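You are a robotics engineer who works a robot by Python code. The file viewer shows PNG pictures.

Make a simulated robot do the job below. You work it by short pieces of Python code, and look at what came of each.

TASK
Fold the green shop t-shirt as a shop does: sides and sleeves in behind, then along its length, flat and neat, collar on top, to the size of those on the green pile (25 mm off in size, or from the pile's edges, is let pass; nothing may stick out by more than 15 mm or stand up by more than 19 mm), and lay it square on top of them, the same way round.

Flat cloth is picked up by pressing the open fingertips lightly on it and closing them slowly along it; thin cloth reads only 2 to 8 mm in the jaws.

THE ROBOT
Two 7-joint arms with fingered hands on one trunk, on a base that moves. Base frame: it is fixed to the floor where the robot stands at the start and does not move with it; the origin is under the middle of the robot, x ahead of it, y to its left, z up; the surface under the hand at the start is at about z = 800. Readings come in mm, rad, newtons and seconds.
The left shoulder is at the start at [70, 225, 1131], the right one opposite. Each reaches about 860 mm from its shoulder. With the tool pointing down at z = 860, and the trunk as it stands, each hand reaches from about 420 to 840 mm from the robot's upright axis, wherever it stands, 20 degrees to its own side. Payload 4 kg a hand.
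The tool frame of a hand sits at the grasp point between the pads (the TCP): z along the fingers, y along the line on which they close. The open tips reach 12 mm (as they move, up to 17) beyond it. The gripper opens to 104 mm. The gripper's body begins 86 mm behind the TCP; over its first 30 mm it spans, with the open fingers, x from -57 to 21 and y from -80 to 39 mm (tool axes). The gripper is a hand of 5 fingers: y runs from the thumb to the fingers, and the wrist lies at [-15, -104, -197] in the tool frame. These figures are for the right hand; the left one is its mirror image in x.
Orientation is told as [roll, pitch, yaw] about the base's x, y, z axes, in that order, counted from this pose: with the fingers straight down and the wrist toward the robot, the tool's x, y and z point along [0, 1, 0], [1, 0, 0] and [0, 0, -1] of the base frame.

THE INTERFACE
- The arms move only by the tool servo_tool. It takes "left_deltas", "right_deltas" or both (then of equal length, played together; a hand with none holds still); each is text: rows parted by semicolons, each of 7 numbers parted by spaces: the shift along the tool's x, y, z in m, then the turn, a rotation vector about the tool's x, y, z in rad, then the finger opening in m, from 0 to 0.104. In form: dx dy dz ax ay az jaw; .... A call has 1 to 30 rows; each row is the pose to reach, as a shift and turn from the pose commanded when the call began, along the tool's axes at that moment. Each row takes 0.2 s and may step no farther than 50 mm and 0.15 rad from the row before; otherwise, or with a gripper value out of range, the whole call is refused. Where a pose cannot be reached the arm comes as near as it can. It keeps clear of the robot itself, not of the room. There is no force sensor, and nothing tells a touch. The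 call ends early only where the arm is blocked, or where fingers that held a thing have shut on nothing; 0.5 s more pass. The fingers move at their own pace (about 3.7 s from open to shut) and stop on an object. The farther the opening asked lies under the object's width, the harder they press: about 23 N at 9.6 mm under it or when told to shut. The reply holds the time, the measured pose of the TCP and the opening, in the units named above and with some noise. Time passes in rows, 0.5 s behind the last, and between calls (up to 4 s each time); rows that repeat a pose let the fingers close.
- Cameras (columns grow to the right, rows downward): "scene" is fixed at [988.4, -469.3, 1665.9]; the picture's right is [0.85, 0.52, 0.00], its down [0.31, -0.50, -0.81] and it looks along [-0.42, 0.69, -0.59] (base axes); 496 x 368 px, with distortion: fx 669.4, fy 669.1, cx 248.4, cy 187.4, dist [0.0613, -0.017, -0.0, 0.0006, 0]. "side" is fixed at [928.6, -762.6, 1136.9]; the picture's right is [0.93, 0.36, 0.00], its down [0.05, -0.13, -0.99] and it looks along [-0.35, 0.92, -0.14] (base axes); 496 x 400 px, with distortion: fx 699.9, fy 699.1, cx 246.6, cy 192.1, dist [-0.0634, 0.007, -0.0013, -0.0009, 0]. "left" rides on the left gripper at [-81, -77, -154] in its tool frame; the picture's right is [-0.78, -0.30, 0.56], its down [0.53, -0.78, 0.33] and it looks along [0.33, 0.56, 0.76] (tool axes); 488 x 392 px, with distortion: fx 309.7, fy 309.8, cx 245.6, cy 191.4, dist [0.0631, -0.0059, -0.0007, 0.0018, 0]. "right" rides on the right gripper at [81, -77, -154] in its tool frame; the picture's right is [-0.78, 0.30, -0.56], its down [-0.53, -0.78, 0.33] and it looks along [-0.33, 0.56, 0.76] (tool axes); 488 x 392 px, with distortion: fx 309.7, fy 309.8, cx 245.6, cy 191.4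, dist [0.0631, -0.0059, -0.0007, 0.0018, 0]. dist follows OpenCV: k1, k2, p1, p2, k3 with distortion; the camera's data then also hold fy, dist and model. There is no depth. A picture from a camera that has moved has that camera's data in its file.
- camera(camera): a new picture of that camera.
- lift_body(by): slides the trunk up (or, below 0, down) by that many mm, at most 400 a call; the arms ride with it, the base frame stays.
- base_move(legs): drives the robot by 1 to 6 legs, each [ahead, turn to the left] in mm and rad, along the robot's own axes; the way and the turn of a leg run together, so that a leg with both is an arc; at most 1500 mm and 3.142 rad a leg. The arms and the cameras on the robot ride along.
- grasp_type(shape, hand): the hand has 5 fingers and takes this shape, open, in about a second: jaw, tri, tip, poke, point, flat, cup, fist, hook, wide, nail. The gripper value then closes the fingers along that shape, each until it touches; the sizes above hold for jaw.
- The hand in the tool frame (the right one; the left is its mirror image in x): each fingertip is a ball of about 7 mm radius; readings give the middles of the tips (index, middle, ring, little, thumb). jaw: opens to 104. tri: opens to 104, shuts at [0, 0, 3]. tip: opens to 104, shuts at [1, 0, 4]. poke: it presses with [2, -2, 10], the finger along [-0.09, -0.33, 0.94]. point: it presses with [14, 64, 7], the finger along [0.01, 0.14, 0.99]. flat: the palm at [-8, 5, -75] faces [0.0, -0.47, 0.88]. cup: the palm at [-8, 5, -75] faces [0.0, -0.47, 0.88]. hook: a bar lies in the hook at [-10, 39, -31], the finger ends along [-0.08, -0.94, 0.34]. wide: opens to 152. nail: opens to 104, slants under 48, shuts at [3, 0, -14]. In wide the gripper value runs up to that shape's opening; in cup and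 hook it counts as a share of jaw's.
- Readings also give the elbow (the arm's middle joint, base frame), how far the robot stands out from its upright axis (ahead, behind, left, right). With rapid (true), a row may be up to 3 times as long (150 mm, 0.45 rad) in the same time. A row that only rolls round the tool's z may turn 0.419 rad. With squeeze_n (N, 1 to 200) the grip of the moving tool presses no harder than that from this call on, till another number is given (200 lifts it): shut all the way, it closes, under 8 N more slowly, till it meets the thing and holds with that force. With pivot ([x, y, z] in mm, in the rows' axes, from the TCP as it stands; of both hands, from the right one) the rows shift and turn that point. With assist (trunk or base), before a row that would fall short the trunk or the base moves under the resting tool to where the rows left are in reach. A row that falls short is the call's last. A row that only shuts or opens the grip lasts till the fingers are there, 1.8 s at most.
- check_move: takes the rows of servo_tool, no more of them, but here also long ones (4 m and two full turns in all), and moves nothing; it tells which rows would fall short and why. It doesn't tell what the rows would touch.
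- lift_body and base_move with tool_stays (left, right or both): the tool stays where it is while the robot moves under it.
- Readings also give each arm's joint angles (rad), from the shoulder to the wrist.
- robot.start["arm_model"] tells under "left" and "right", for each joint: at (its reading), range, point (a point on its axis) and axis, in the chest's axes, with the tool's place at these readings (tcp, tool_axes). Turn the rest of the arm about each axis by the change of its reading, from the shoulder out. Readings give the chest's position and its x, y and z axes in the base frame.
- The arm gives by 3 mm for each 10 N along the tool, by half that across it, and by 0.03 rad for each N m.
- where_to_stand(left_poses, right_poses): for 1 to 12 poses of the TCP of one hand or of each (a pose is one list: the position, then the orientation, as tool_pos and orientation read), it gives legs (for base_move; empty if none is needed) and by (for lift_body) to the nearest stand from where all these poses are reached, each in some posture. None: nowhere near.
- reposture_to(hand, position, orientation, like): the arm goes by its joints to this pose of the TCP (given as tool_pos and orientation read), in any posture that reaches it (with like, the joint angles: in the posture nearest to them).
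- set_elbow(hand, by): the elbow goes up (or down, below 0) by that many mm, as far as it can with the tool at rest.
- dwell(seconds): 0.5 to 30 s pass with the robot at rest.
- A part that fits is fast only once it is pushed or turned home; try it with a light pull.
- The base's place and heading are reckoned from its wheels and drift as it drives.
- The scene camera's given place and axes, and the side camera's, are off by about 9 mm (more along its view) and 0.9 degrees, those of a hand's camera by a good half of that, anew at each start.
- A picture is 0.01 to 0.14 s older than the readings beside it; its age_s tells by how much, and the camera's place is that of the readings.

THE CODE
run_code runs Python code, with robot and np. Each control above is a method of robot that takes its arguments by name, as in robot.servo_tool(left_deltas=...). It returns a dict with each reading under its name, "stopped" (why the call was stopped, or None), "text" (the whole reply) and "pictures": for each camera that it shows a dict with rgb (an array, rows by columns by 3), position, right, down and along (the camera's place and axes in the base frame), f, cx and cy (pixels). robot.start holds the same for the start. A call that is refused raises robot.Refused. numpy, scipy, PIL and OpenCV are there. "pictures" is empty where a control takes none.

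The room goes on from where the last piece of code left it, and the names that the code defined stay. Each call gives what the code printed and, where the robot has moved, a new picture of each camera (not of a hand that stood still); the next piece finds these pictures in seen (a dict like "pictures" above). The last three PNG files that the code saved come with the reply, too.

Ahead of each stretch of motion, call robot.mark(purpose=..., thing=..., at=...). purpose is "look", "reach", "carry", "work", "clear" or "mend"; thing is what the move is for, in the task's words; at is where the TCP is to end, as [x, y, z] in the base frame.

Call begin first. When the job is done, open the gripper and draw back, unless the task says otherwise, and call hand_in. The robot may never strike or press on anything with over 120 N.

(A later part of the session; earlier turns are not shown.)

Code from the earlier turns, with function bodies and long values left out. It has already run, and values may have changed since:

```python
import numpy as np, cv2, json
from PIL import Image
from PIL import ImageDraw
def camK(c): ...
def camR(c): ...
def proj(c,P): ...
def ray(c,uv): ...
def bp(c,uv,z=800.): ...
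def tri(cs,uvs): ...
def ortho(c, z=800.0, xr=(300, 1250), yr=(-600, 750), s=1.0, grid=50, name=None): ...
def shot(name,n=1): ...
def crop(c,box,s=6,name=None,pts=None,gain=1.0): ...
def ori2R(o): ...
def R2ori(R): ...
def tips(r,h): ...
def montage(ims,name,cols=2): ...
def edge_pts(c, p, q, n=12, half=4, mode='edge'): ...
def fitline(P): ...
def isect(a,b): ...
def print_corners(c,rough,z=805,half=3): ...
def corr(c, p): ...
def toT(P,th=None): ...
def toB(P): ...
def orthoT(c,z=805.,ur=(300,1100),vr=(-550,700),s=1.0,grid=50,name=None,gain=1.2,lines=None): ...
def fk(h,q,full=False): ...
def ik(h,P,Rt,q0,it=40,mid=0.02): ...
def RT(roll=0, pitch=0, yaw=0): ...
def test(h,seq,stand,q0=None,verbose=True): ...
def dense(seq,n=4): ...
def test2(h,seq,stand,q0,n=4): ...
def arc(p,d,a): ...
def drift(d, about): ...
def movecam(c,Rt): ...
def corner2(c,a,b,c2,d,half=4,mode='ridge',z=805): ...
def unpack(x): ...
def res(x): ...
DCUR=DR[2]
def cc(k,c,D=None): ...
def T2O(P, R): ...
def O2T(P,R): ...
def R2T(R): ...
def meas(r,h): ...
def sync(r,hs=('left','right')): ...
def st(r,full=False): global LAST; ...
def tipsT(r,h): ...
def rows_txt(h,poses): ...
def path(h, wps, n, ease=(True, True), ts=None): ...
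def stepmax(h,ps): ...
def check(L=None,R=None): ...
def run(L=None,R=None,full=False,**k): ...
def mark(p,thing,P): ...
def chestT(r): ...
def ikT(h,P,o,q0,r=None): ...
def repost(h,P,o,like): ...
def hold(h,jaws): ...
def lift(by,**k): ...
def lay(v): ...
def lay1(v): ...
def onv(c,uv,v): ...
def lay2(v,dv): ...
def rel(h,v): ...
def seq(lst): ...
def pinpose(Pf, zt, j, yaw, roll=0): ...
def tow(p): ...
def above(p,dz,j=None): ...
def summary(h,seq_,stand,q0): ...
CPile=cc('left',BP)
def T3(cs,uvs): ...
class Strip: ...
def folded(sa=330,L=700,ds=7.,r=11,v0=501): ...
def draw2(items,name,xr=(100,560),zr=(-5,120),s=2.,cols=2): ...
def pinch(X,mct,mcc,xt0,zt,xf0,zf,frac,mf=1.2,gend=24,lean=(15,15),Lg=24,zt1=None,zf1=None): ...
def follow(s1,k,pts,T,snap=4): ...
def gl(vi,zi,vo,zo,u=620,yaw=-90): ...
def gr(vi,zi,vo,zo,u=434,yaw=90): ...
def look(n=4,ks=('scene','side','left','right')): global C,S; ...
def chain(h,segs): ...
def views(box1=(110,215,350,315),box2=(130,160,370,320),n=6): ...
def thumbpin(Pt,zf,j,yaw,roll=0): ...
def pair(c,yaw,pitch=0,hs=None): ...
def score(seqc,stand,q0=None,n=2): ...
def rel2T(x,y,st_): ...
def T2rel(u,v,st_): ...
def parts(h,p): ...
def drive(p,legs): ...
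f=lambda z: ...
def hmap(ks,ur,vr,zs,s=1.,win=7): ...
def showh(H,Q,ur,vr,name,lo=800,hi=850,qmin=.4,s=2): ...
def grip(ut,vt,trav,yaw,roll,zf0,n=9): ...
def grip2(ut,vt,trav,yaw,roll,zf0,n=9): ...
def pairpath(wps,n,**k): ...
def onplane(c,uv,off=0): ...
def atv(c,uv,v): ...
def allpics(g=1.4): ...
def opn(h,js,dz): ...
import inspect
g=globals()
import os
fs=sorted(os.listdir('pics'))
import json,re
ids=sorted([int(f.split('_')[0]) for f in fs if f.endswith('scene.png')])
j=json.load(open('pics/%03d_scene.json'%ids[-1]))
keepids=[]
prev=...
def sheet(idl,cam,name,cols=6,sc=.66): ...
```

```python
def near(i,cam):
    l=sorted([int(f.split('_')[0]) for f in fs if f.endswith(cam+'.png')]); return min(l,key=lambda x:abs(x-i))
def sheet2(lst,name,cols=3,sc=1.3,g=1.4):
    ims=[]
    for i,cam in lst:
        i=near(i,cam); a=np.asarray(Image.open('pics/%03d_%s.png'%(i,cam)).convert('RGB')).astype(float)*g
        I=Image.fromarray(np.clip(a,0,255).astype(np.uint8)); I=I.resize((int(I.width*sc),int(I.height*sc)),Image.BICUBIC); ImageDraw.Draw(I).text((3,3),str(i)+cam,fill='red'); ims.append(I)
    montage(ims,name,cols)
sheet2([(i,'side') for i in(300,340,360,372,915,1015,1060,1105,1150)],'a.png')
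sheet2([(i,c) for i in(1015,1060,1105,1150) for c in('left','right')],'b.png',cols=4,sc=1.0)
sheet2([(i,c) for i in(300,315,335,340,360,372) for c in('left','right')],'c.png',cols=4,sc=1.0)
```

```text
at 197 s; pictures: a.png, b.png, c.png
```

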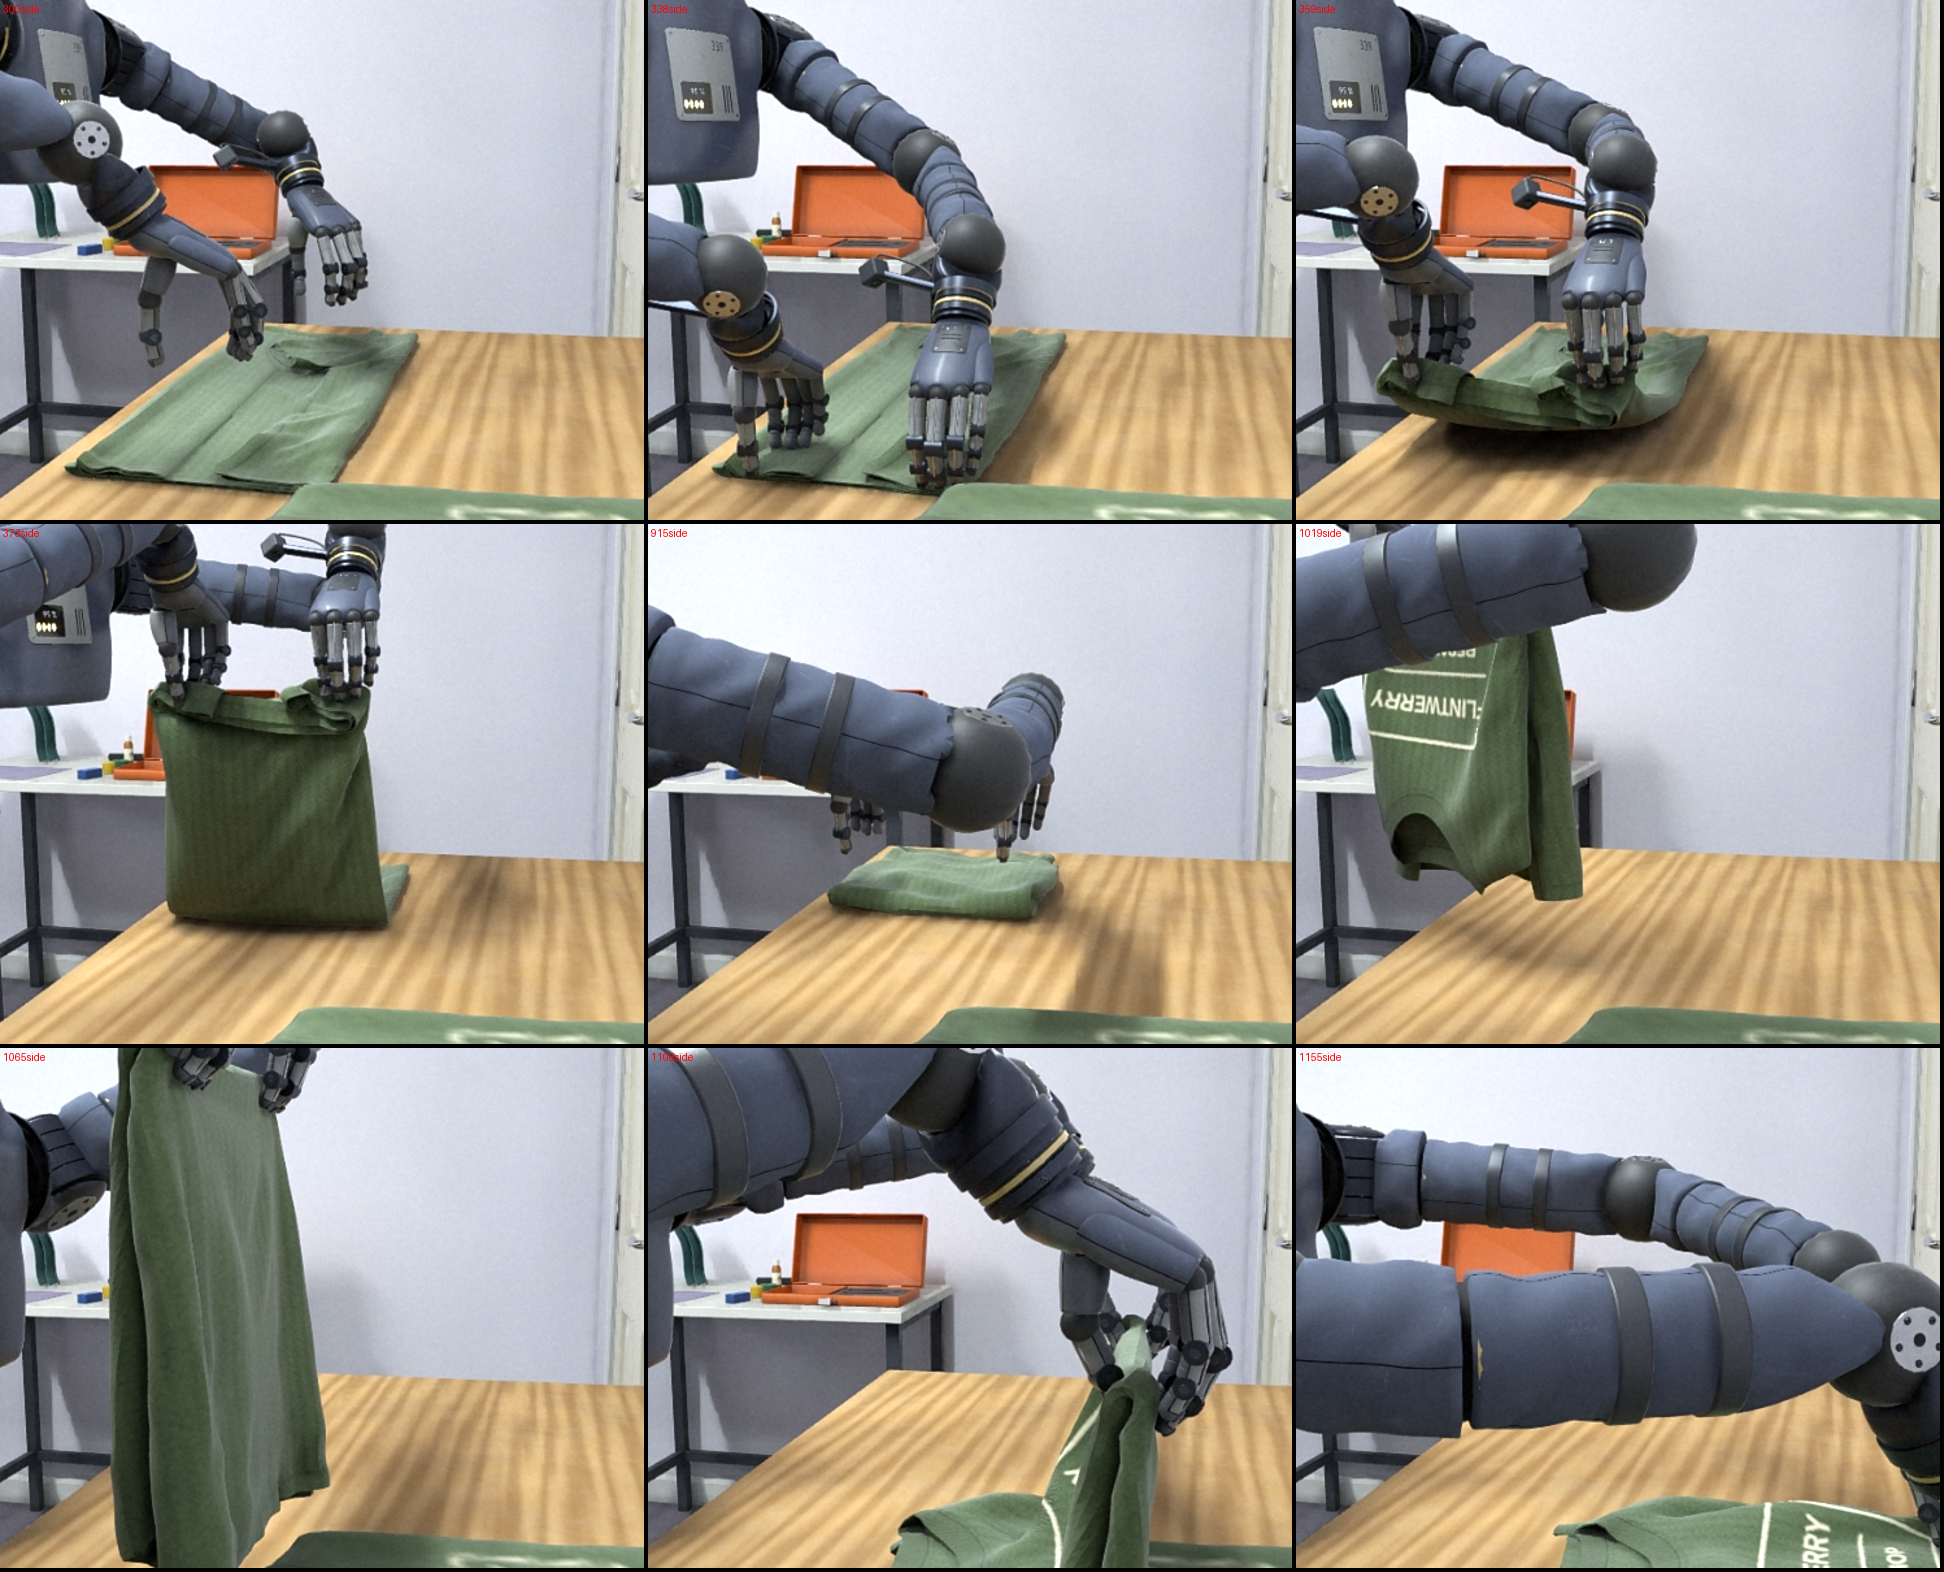

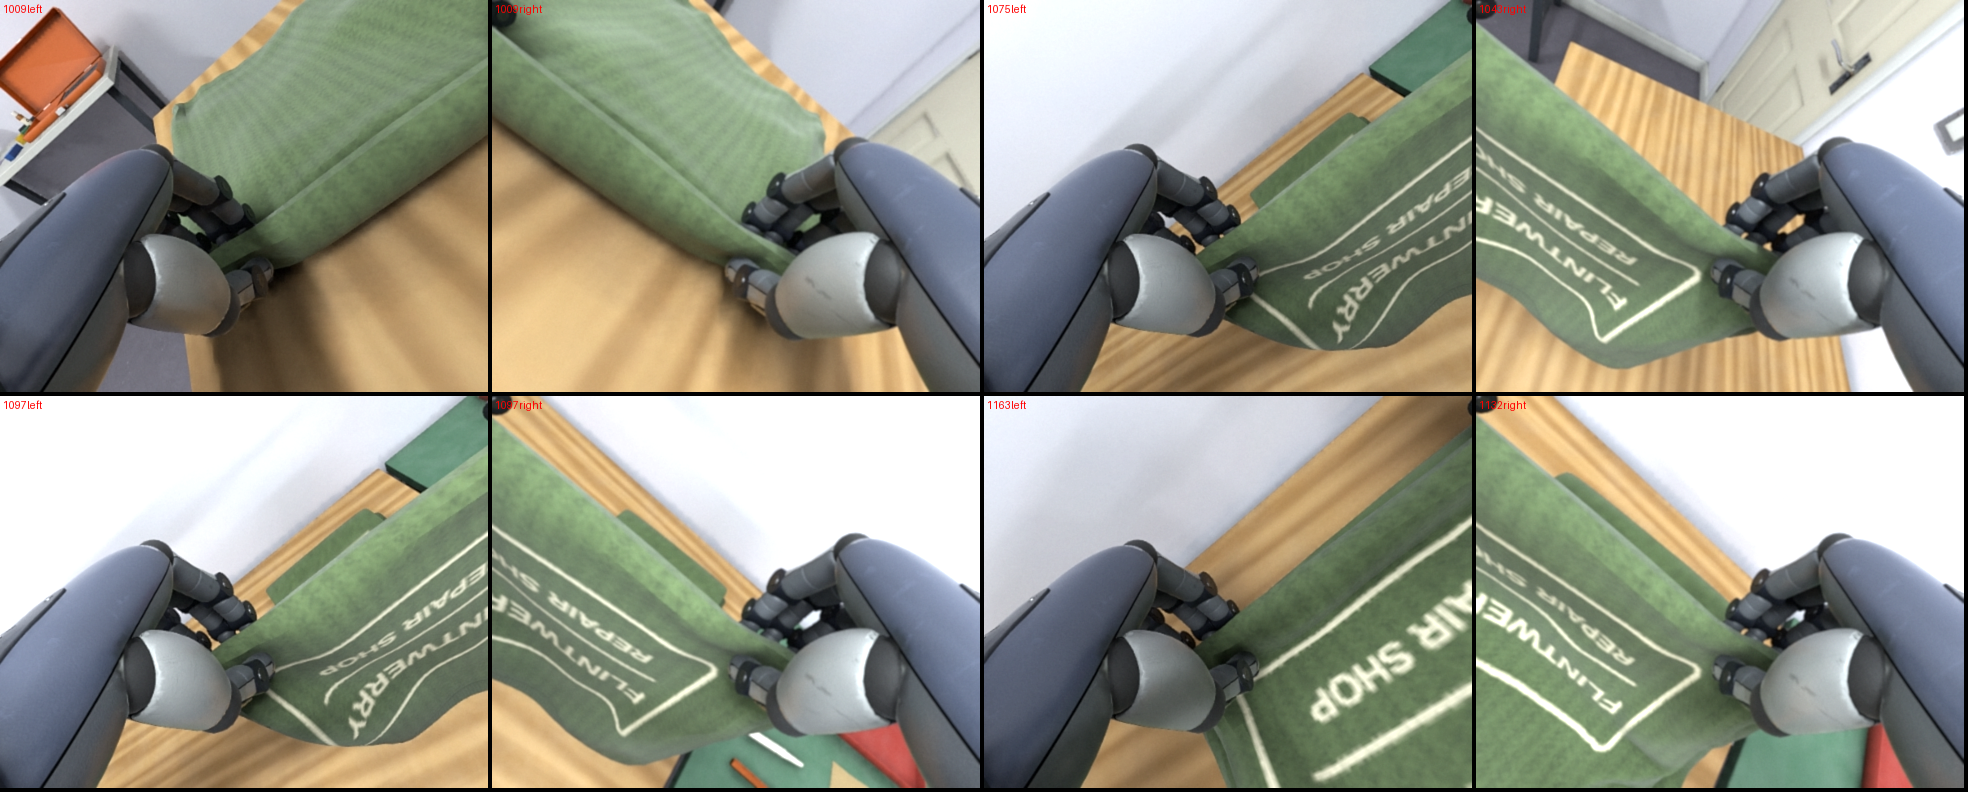

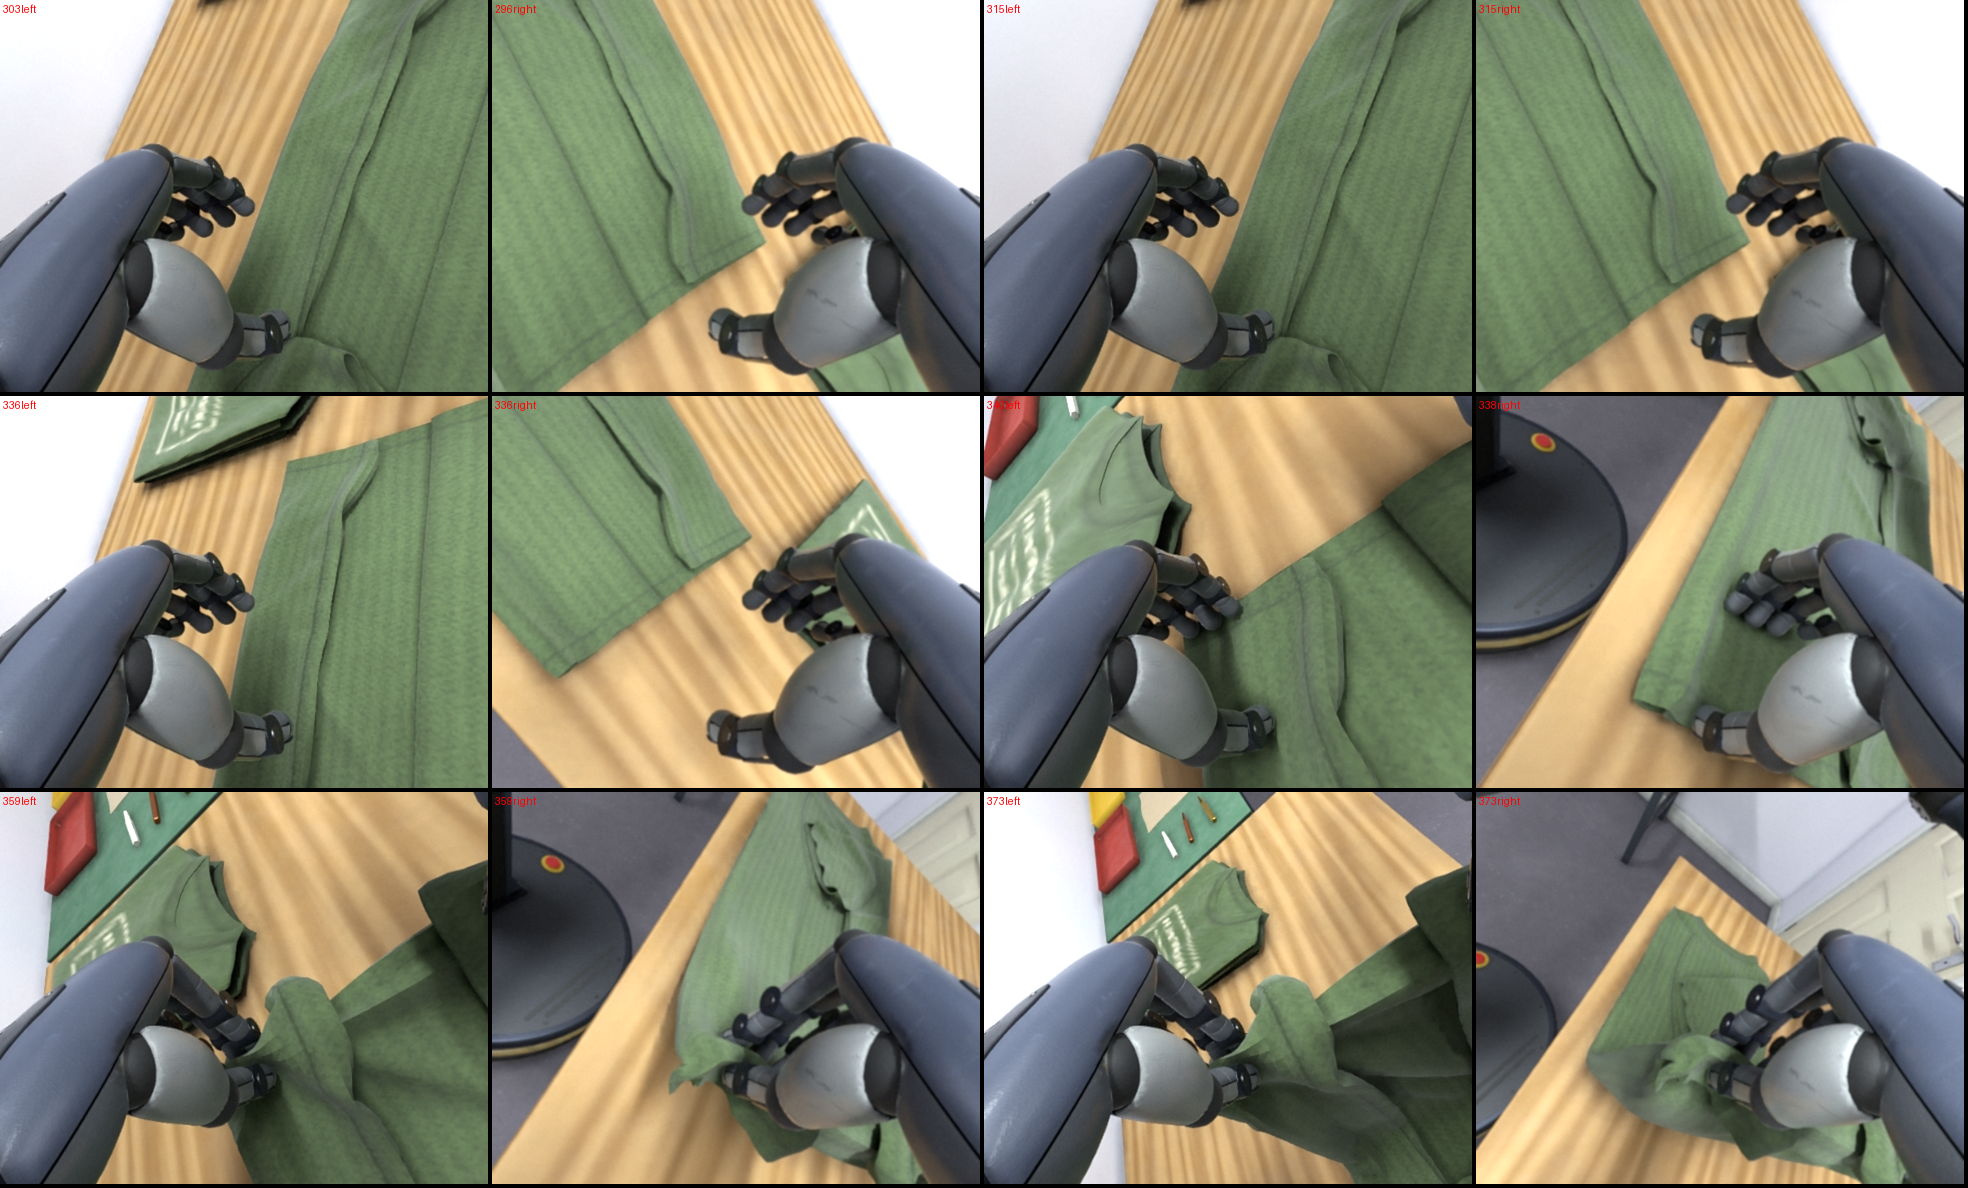

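```python
print(type(CPile),list(CPile.keys()) if isinstance(CPile,dict) else len(CPile))
print(toT(np.array(CPile['position'])))
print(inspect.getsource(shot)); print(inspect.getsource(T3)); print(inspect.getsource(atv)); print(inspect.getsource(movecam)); print(DCUR)
crop(CPile,(0,0,488,392),4,'a.png',gain=1.3)
o=[orthoT(CPile,z,(580,1030),(-510,-100),2.2,50,gain=1.4) for z in (834,817)]
montage(o,'b.png',2)
```

```text
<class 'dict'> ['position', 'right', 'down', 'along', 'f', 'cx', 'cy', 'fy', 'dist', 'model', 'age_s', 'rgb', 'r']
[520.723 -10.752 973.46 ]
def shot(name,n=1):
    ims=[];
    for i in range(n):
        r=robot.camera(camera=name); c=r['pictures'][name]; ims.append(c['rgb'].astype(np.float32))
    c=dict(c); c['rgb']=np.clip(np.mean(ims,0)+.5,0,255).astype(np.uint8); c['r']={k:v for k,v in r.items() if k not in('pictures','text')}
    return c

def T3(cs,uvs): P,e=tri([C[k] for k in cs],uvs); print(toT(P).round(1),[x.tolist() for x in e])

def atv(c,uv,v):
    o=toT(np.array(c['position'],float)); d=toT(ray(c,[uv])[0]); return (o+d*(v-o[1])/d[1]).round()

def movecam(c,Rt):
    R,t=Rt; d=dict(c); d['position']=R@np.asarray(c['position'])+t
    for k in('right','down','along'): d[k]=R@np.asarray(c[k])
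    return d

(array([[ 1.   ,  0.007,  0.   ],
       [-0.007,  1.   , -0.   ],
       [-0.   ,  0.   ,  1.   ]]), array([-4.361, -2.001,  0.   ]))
at 197 s; pictures: a.png, b.png
```

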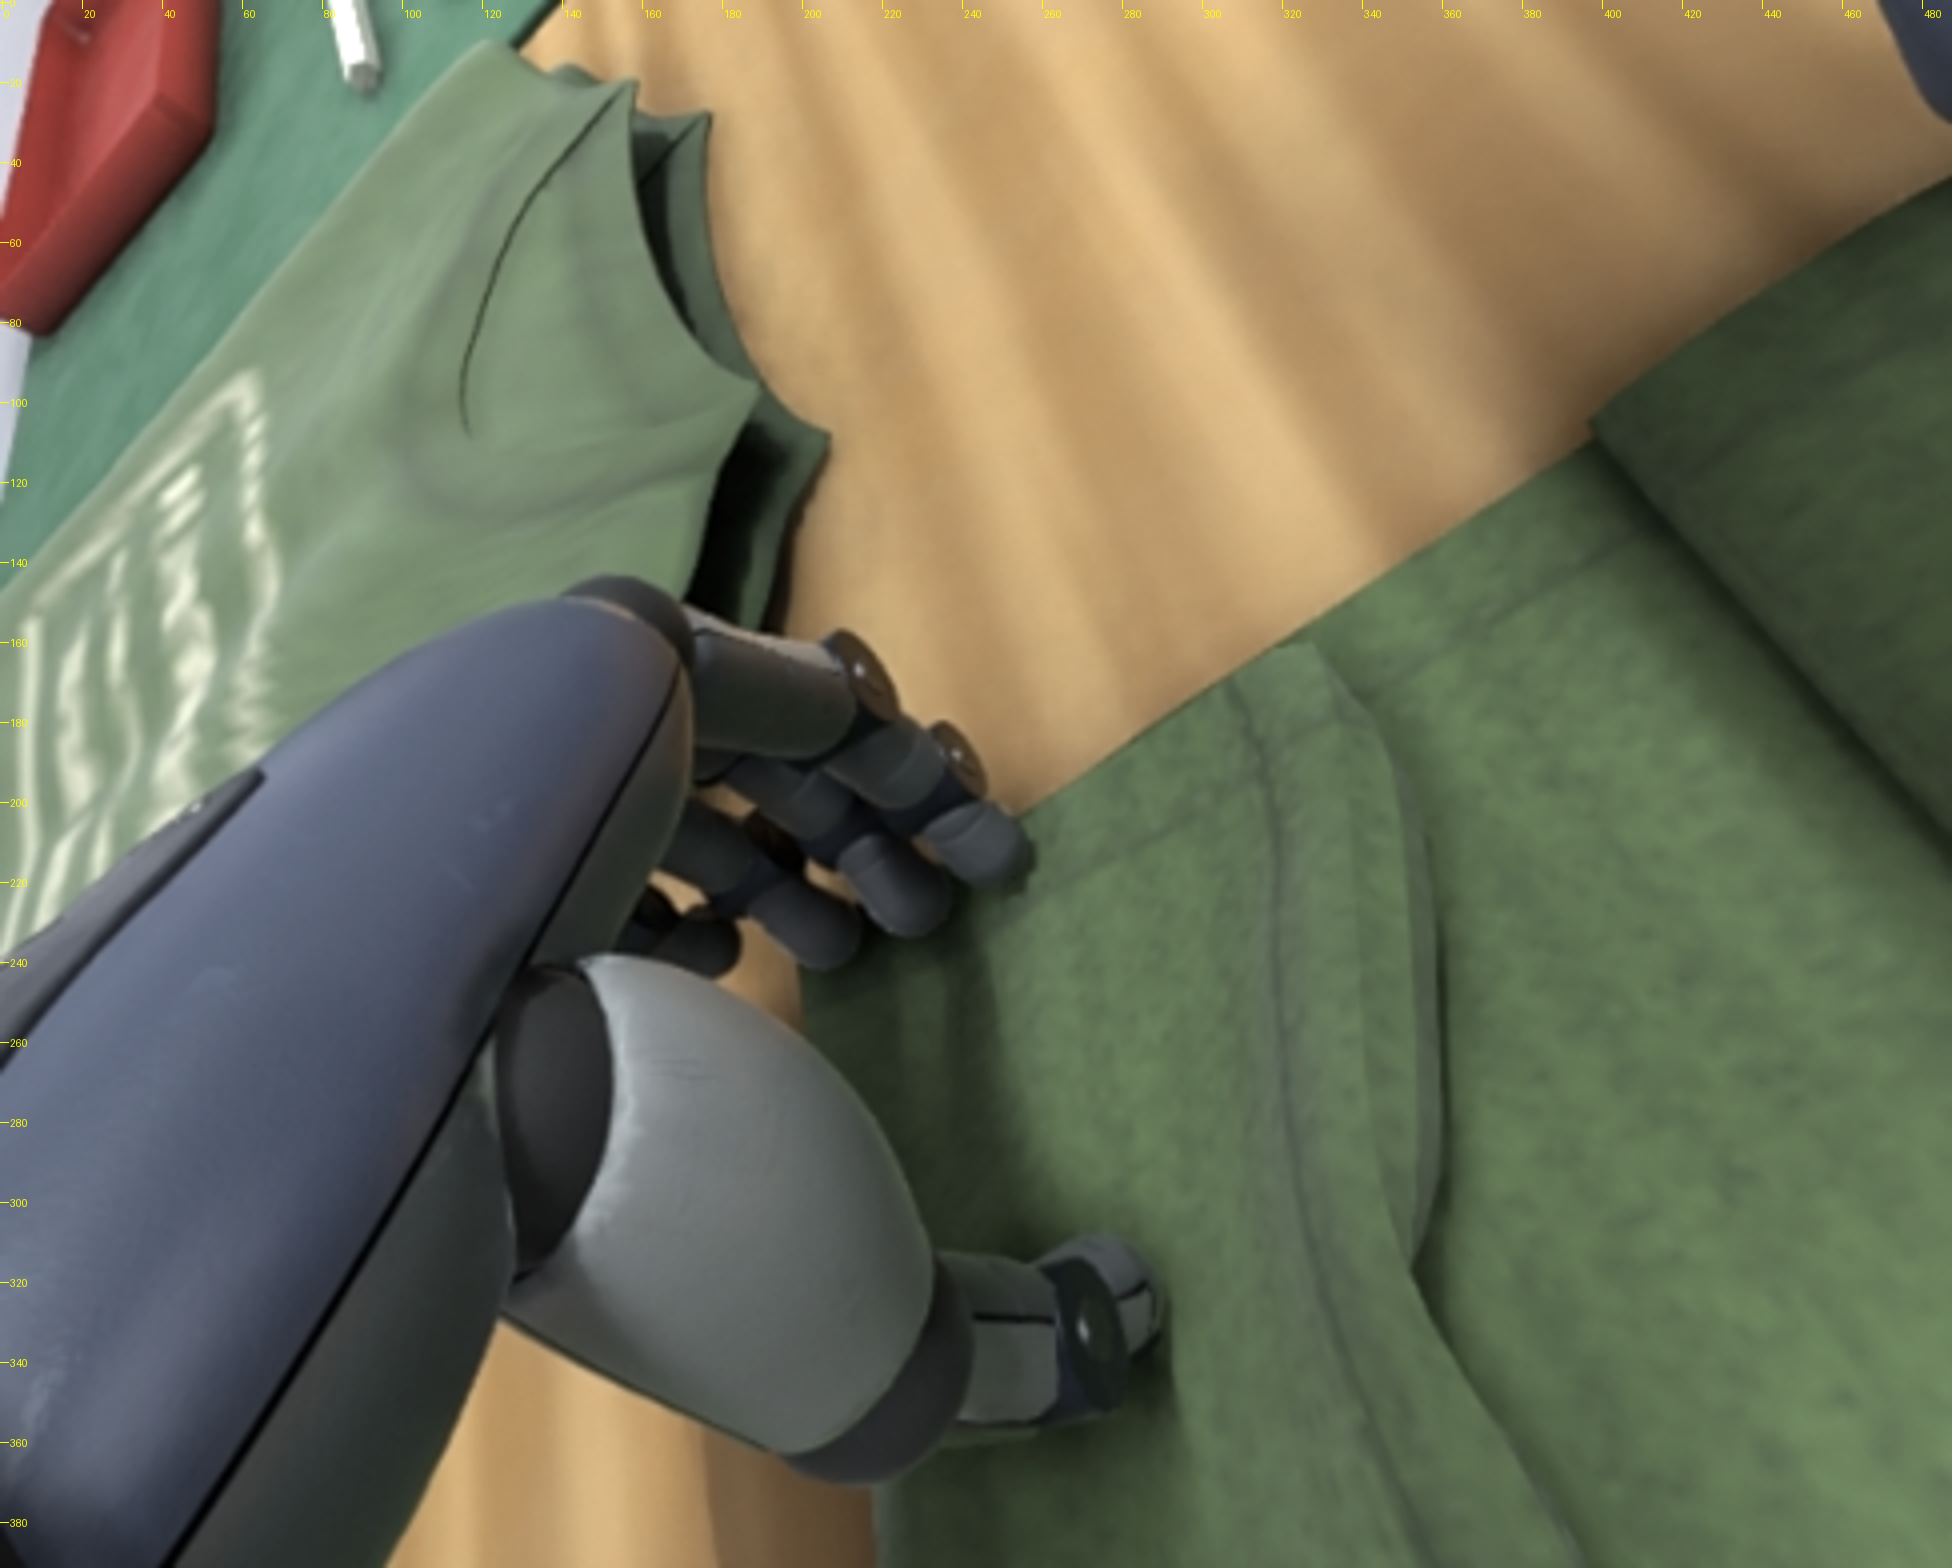

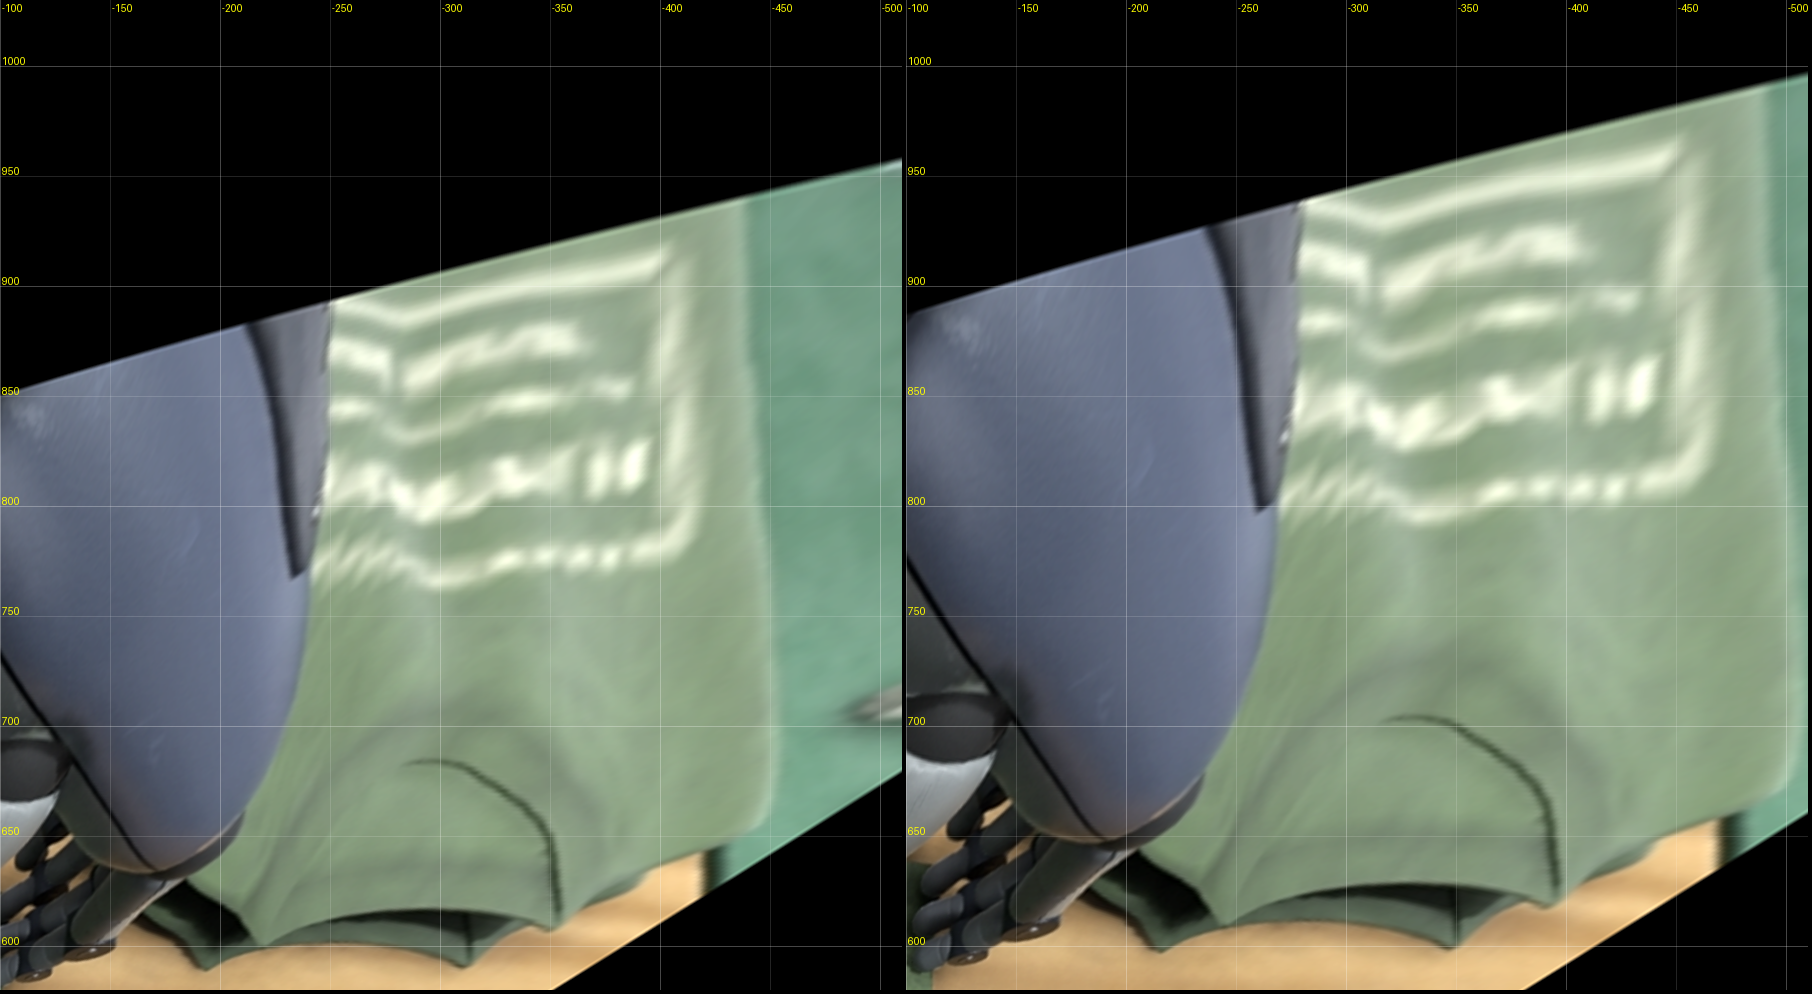

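```python
def loadpic(i,cam):
    c=json.load(open('pics/%03d_%s.json'%(i,cam))); c={k:(np.array(v) if isinstance(v,list) else v) for k,v in c.items()}
    c['rgb']=np.asarray(Image.open('pics/%03d_%s.png'%(i,cam)).convert('RGB')); return c
corn=toB(np.array([[647,-168,834],[647,-435,834],[960,-161,834],[966,-430,834.]]))
res=[]
for cam in('left','right'):
    prev=None
    for i in sorted([int(f.split('_')[0]) for f in fs if f.endswith(cam+'.png')]):
        c=json.load(open('pics/%03d_%s.json'%(i,cam))); c={k:(np.array(v) if isinstance(v,list) else v) for k,v in c.items()}
        if prev is not None and np.linalg.norm(c['position']-prev)<3: continue
        prev=c['position']
        dep=(corn-c['position'])@c['along']
        if dep.min()<50: continue
        uv=proj(c,corn); ok=(uv[:,0]>0)&(uv[:,0]<488)&(uv[:,1]>0)&(uv[:,1]<392)
        if ok.sum()>=3: res.append((i,cam)); print(i,cam,toT(c['position']).round(),ok)
```

```text
350 left [ 528.   13. 1054.] [ True  True  True  True]
364 left [ 532.  191. 1249.] [ True  True  True  True]
381 left [ 533.  413. 1134.] [ True False  True  True]
541 left [ 542.  319. 1160.] [ True  True  True  True]
1075 left [ 518. -259. 1350.] [ True False  True  True]
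0 right [ 541.    6. 1182.] [ True  True  True  True]
150 right [288. -20. 952.] [ True  True  True  True]
157 right [298. -19. 960.] [ True  True  True  True]
173 right [ 467.  -17. 1246.] [ True  True  True  True]
180 right [ 466.  -17. 1101.] [ True  True  True  True]
221 right [548. -24. 999.] [ True False  True  True]
232 right [504. -23. 963.] [ True False  True  True]
250 right [ 499.  -23. 1076.] [ True  True  True  True]
327 right [ 349. -127. 1084.] [ True  True  True  True]
1085 right [ 522. -345. 1350.] [False  True  True  True]
1219 right [ 552. -332. 1199.] [ True  True False  True]
at 197 s; pictures: none, as the robot has not moved
```

```python
sel=[(0,'right'),(173,'right'),(180,'right'),(327,'right'),(250,'right'),(350,'left')]
I0=(np.eye(3),np.zeros(3))
PC={s:cc(s[1],loadpic(*s),I0) for s in sel}
montage([Image.fromarray(np.clip(PC[s]['rgb']*1.3,0,255).astype(np.uint8)).resize((634,510),Image.BICUBIC) for s in sel],'a.png',3)
montage([orthoT(PC[s],832,(570,1030),(-510,-100),1.55,50,gain=1.4) for s in sel],'b.png',3)
```

```text
at 197 s; pictures: a.png, b.png
```

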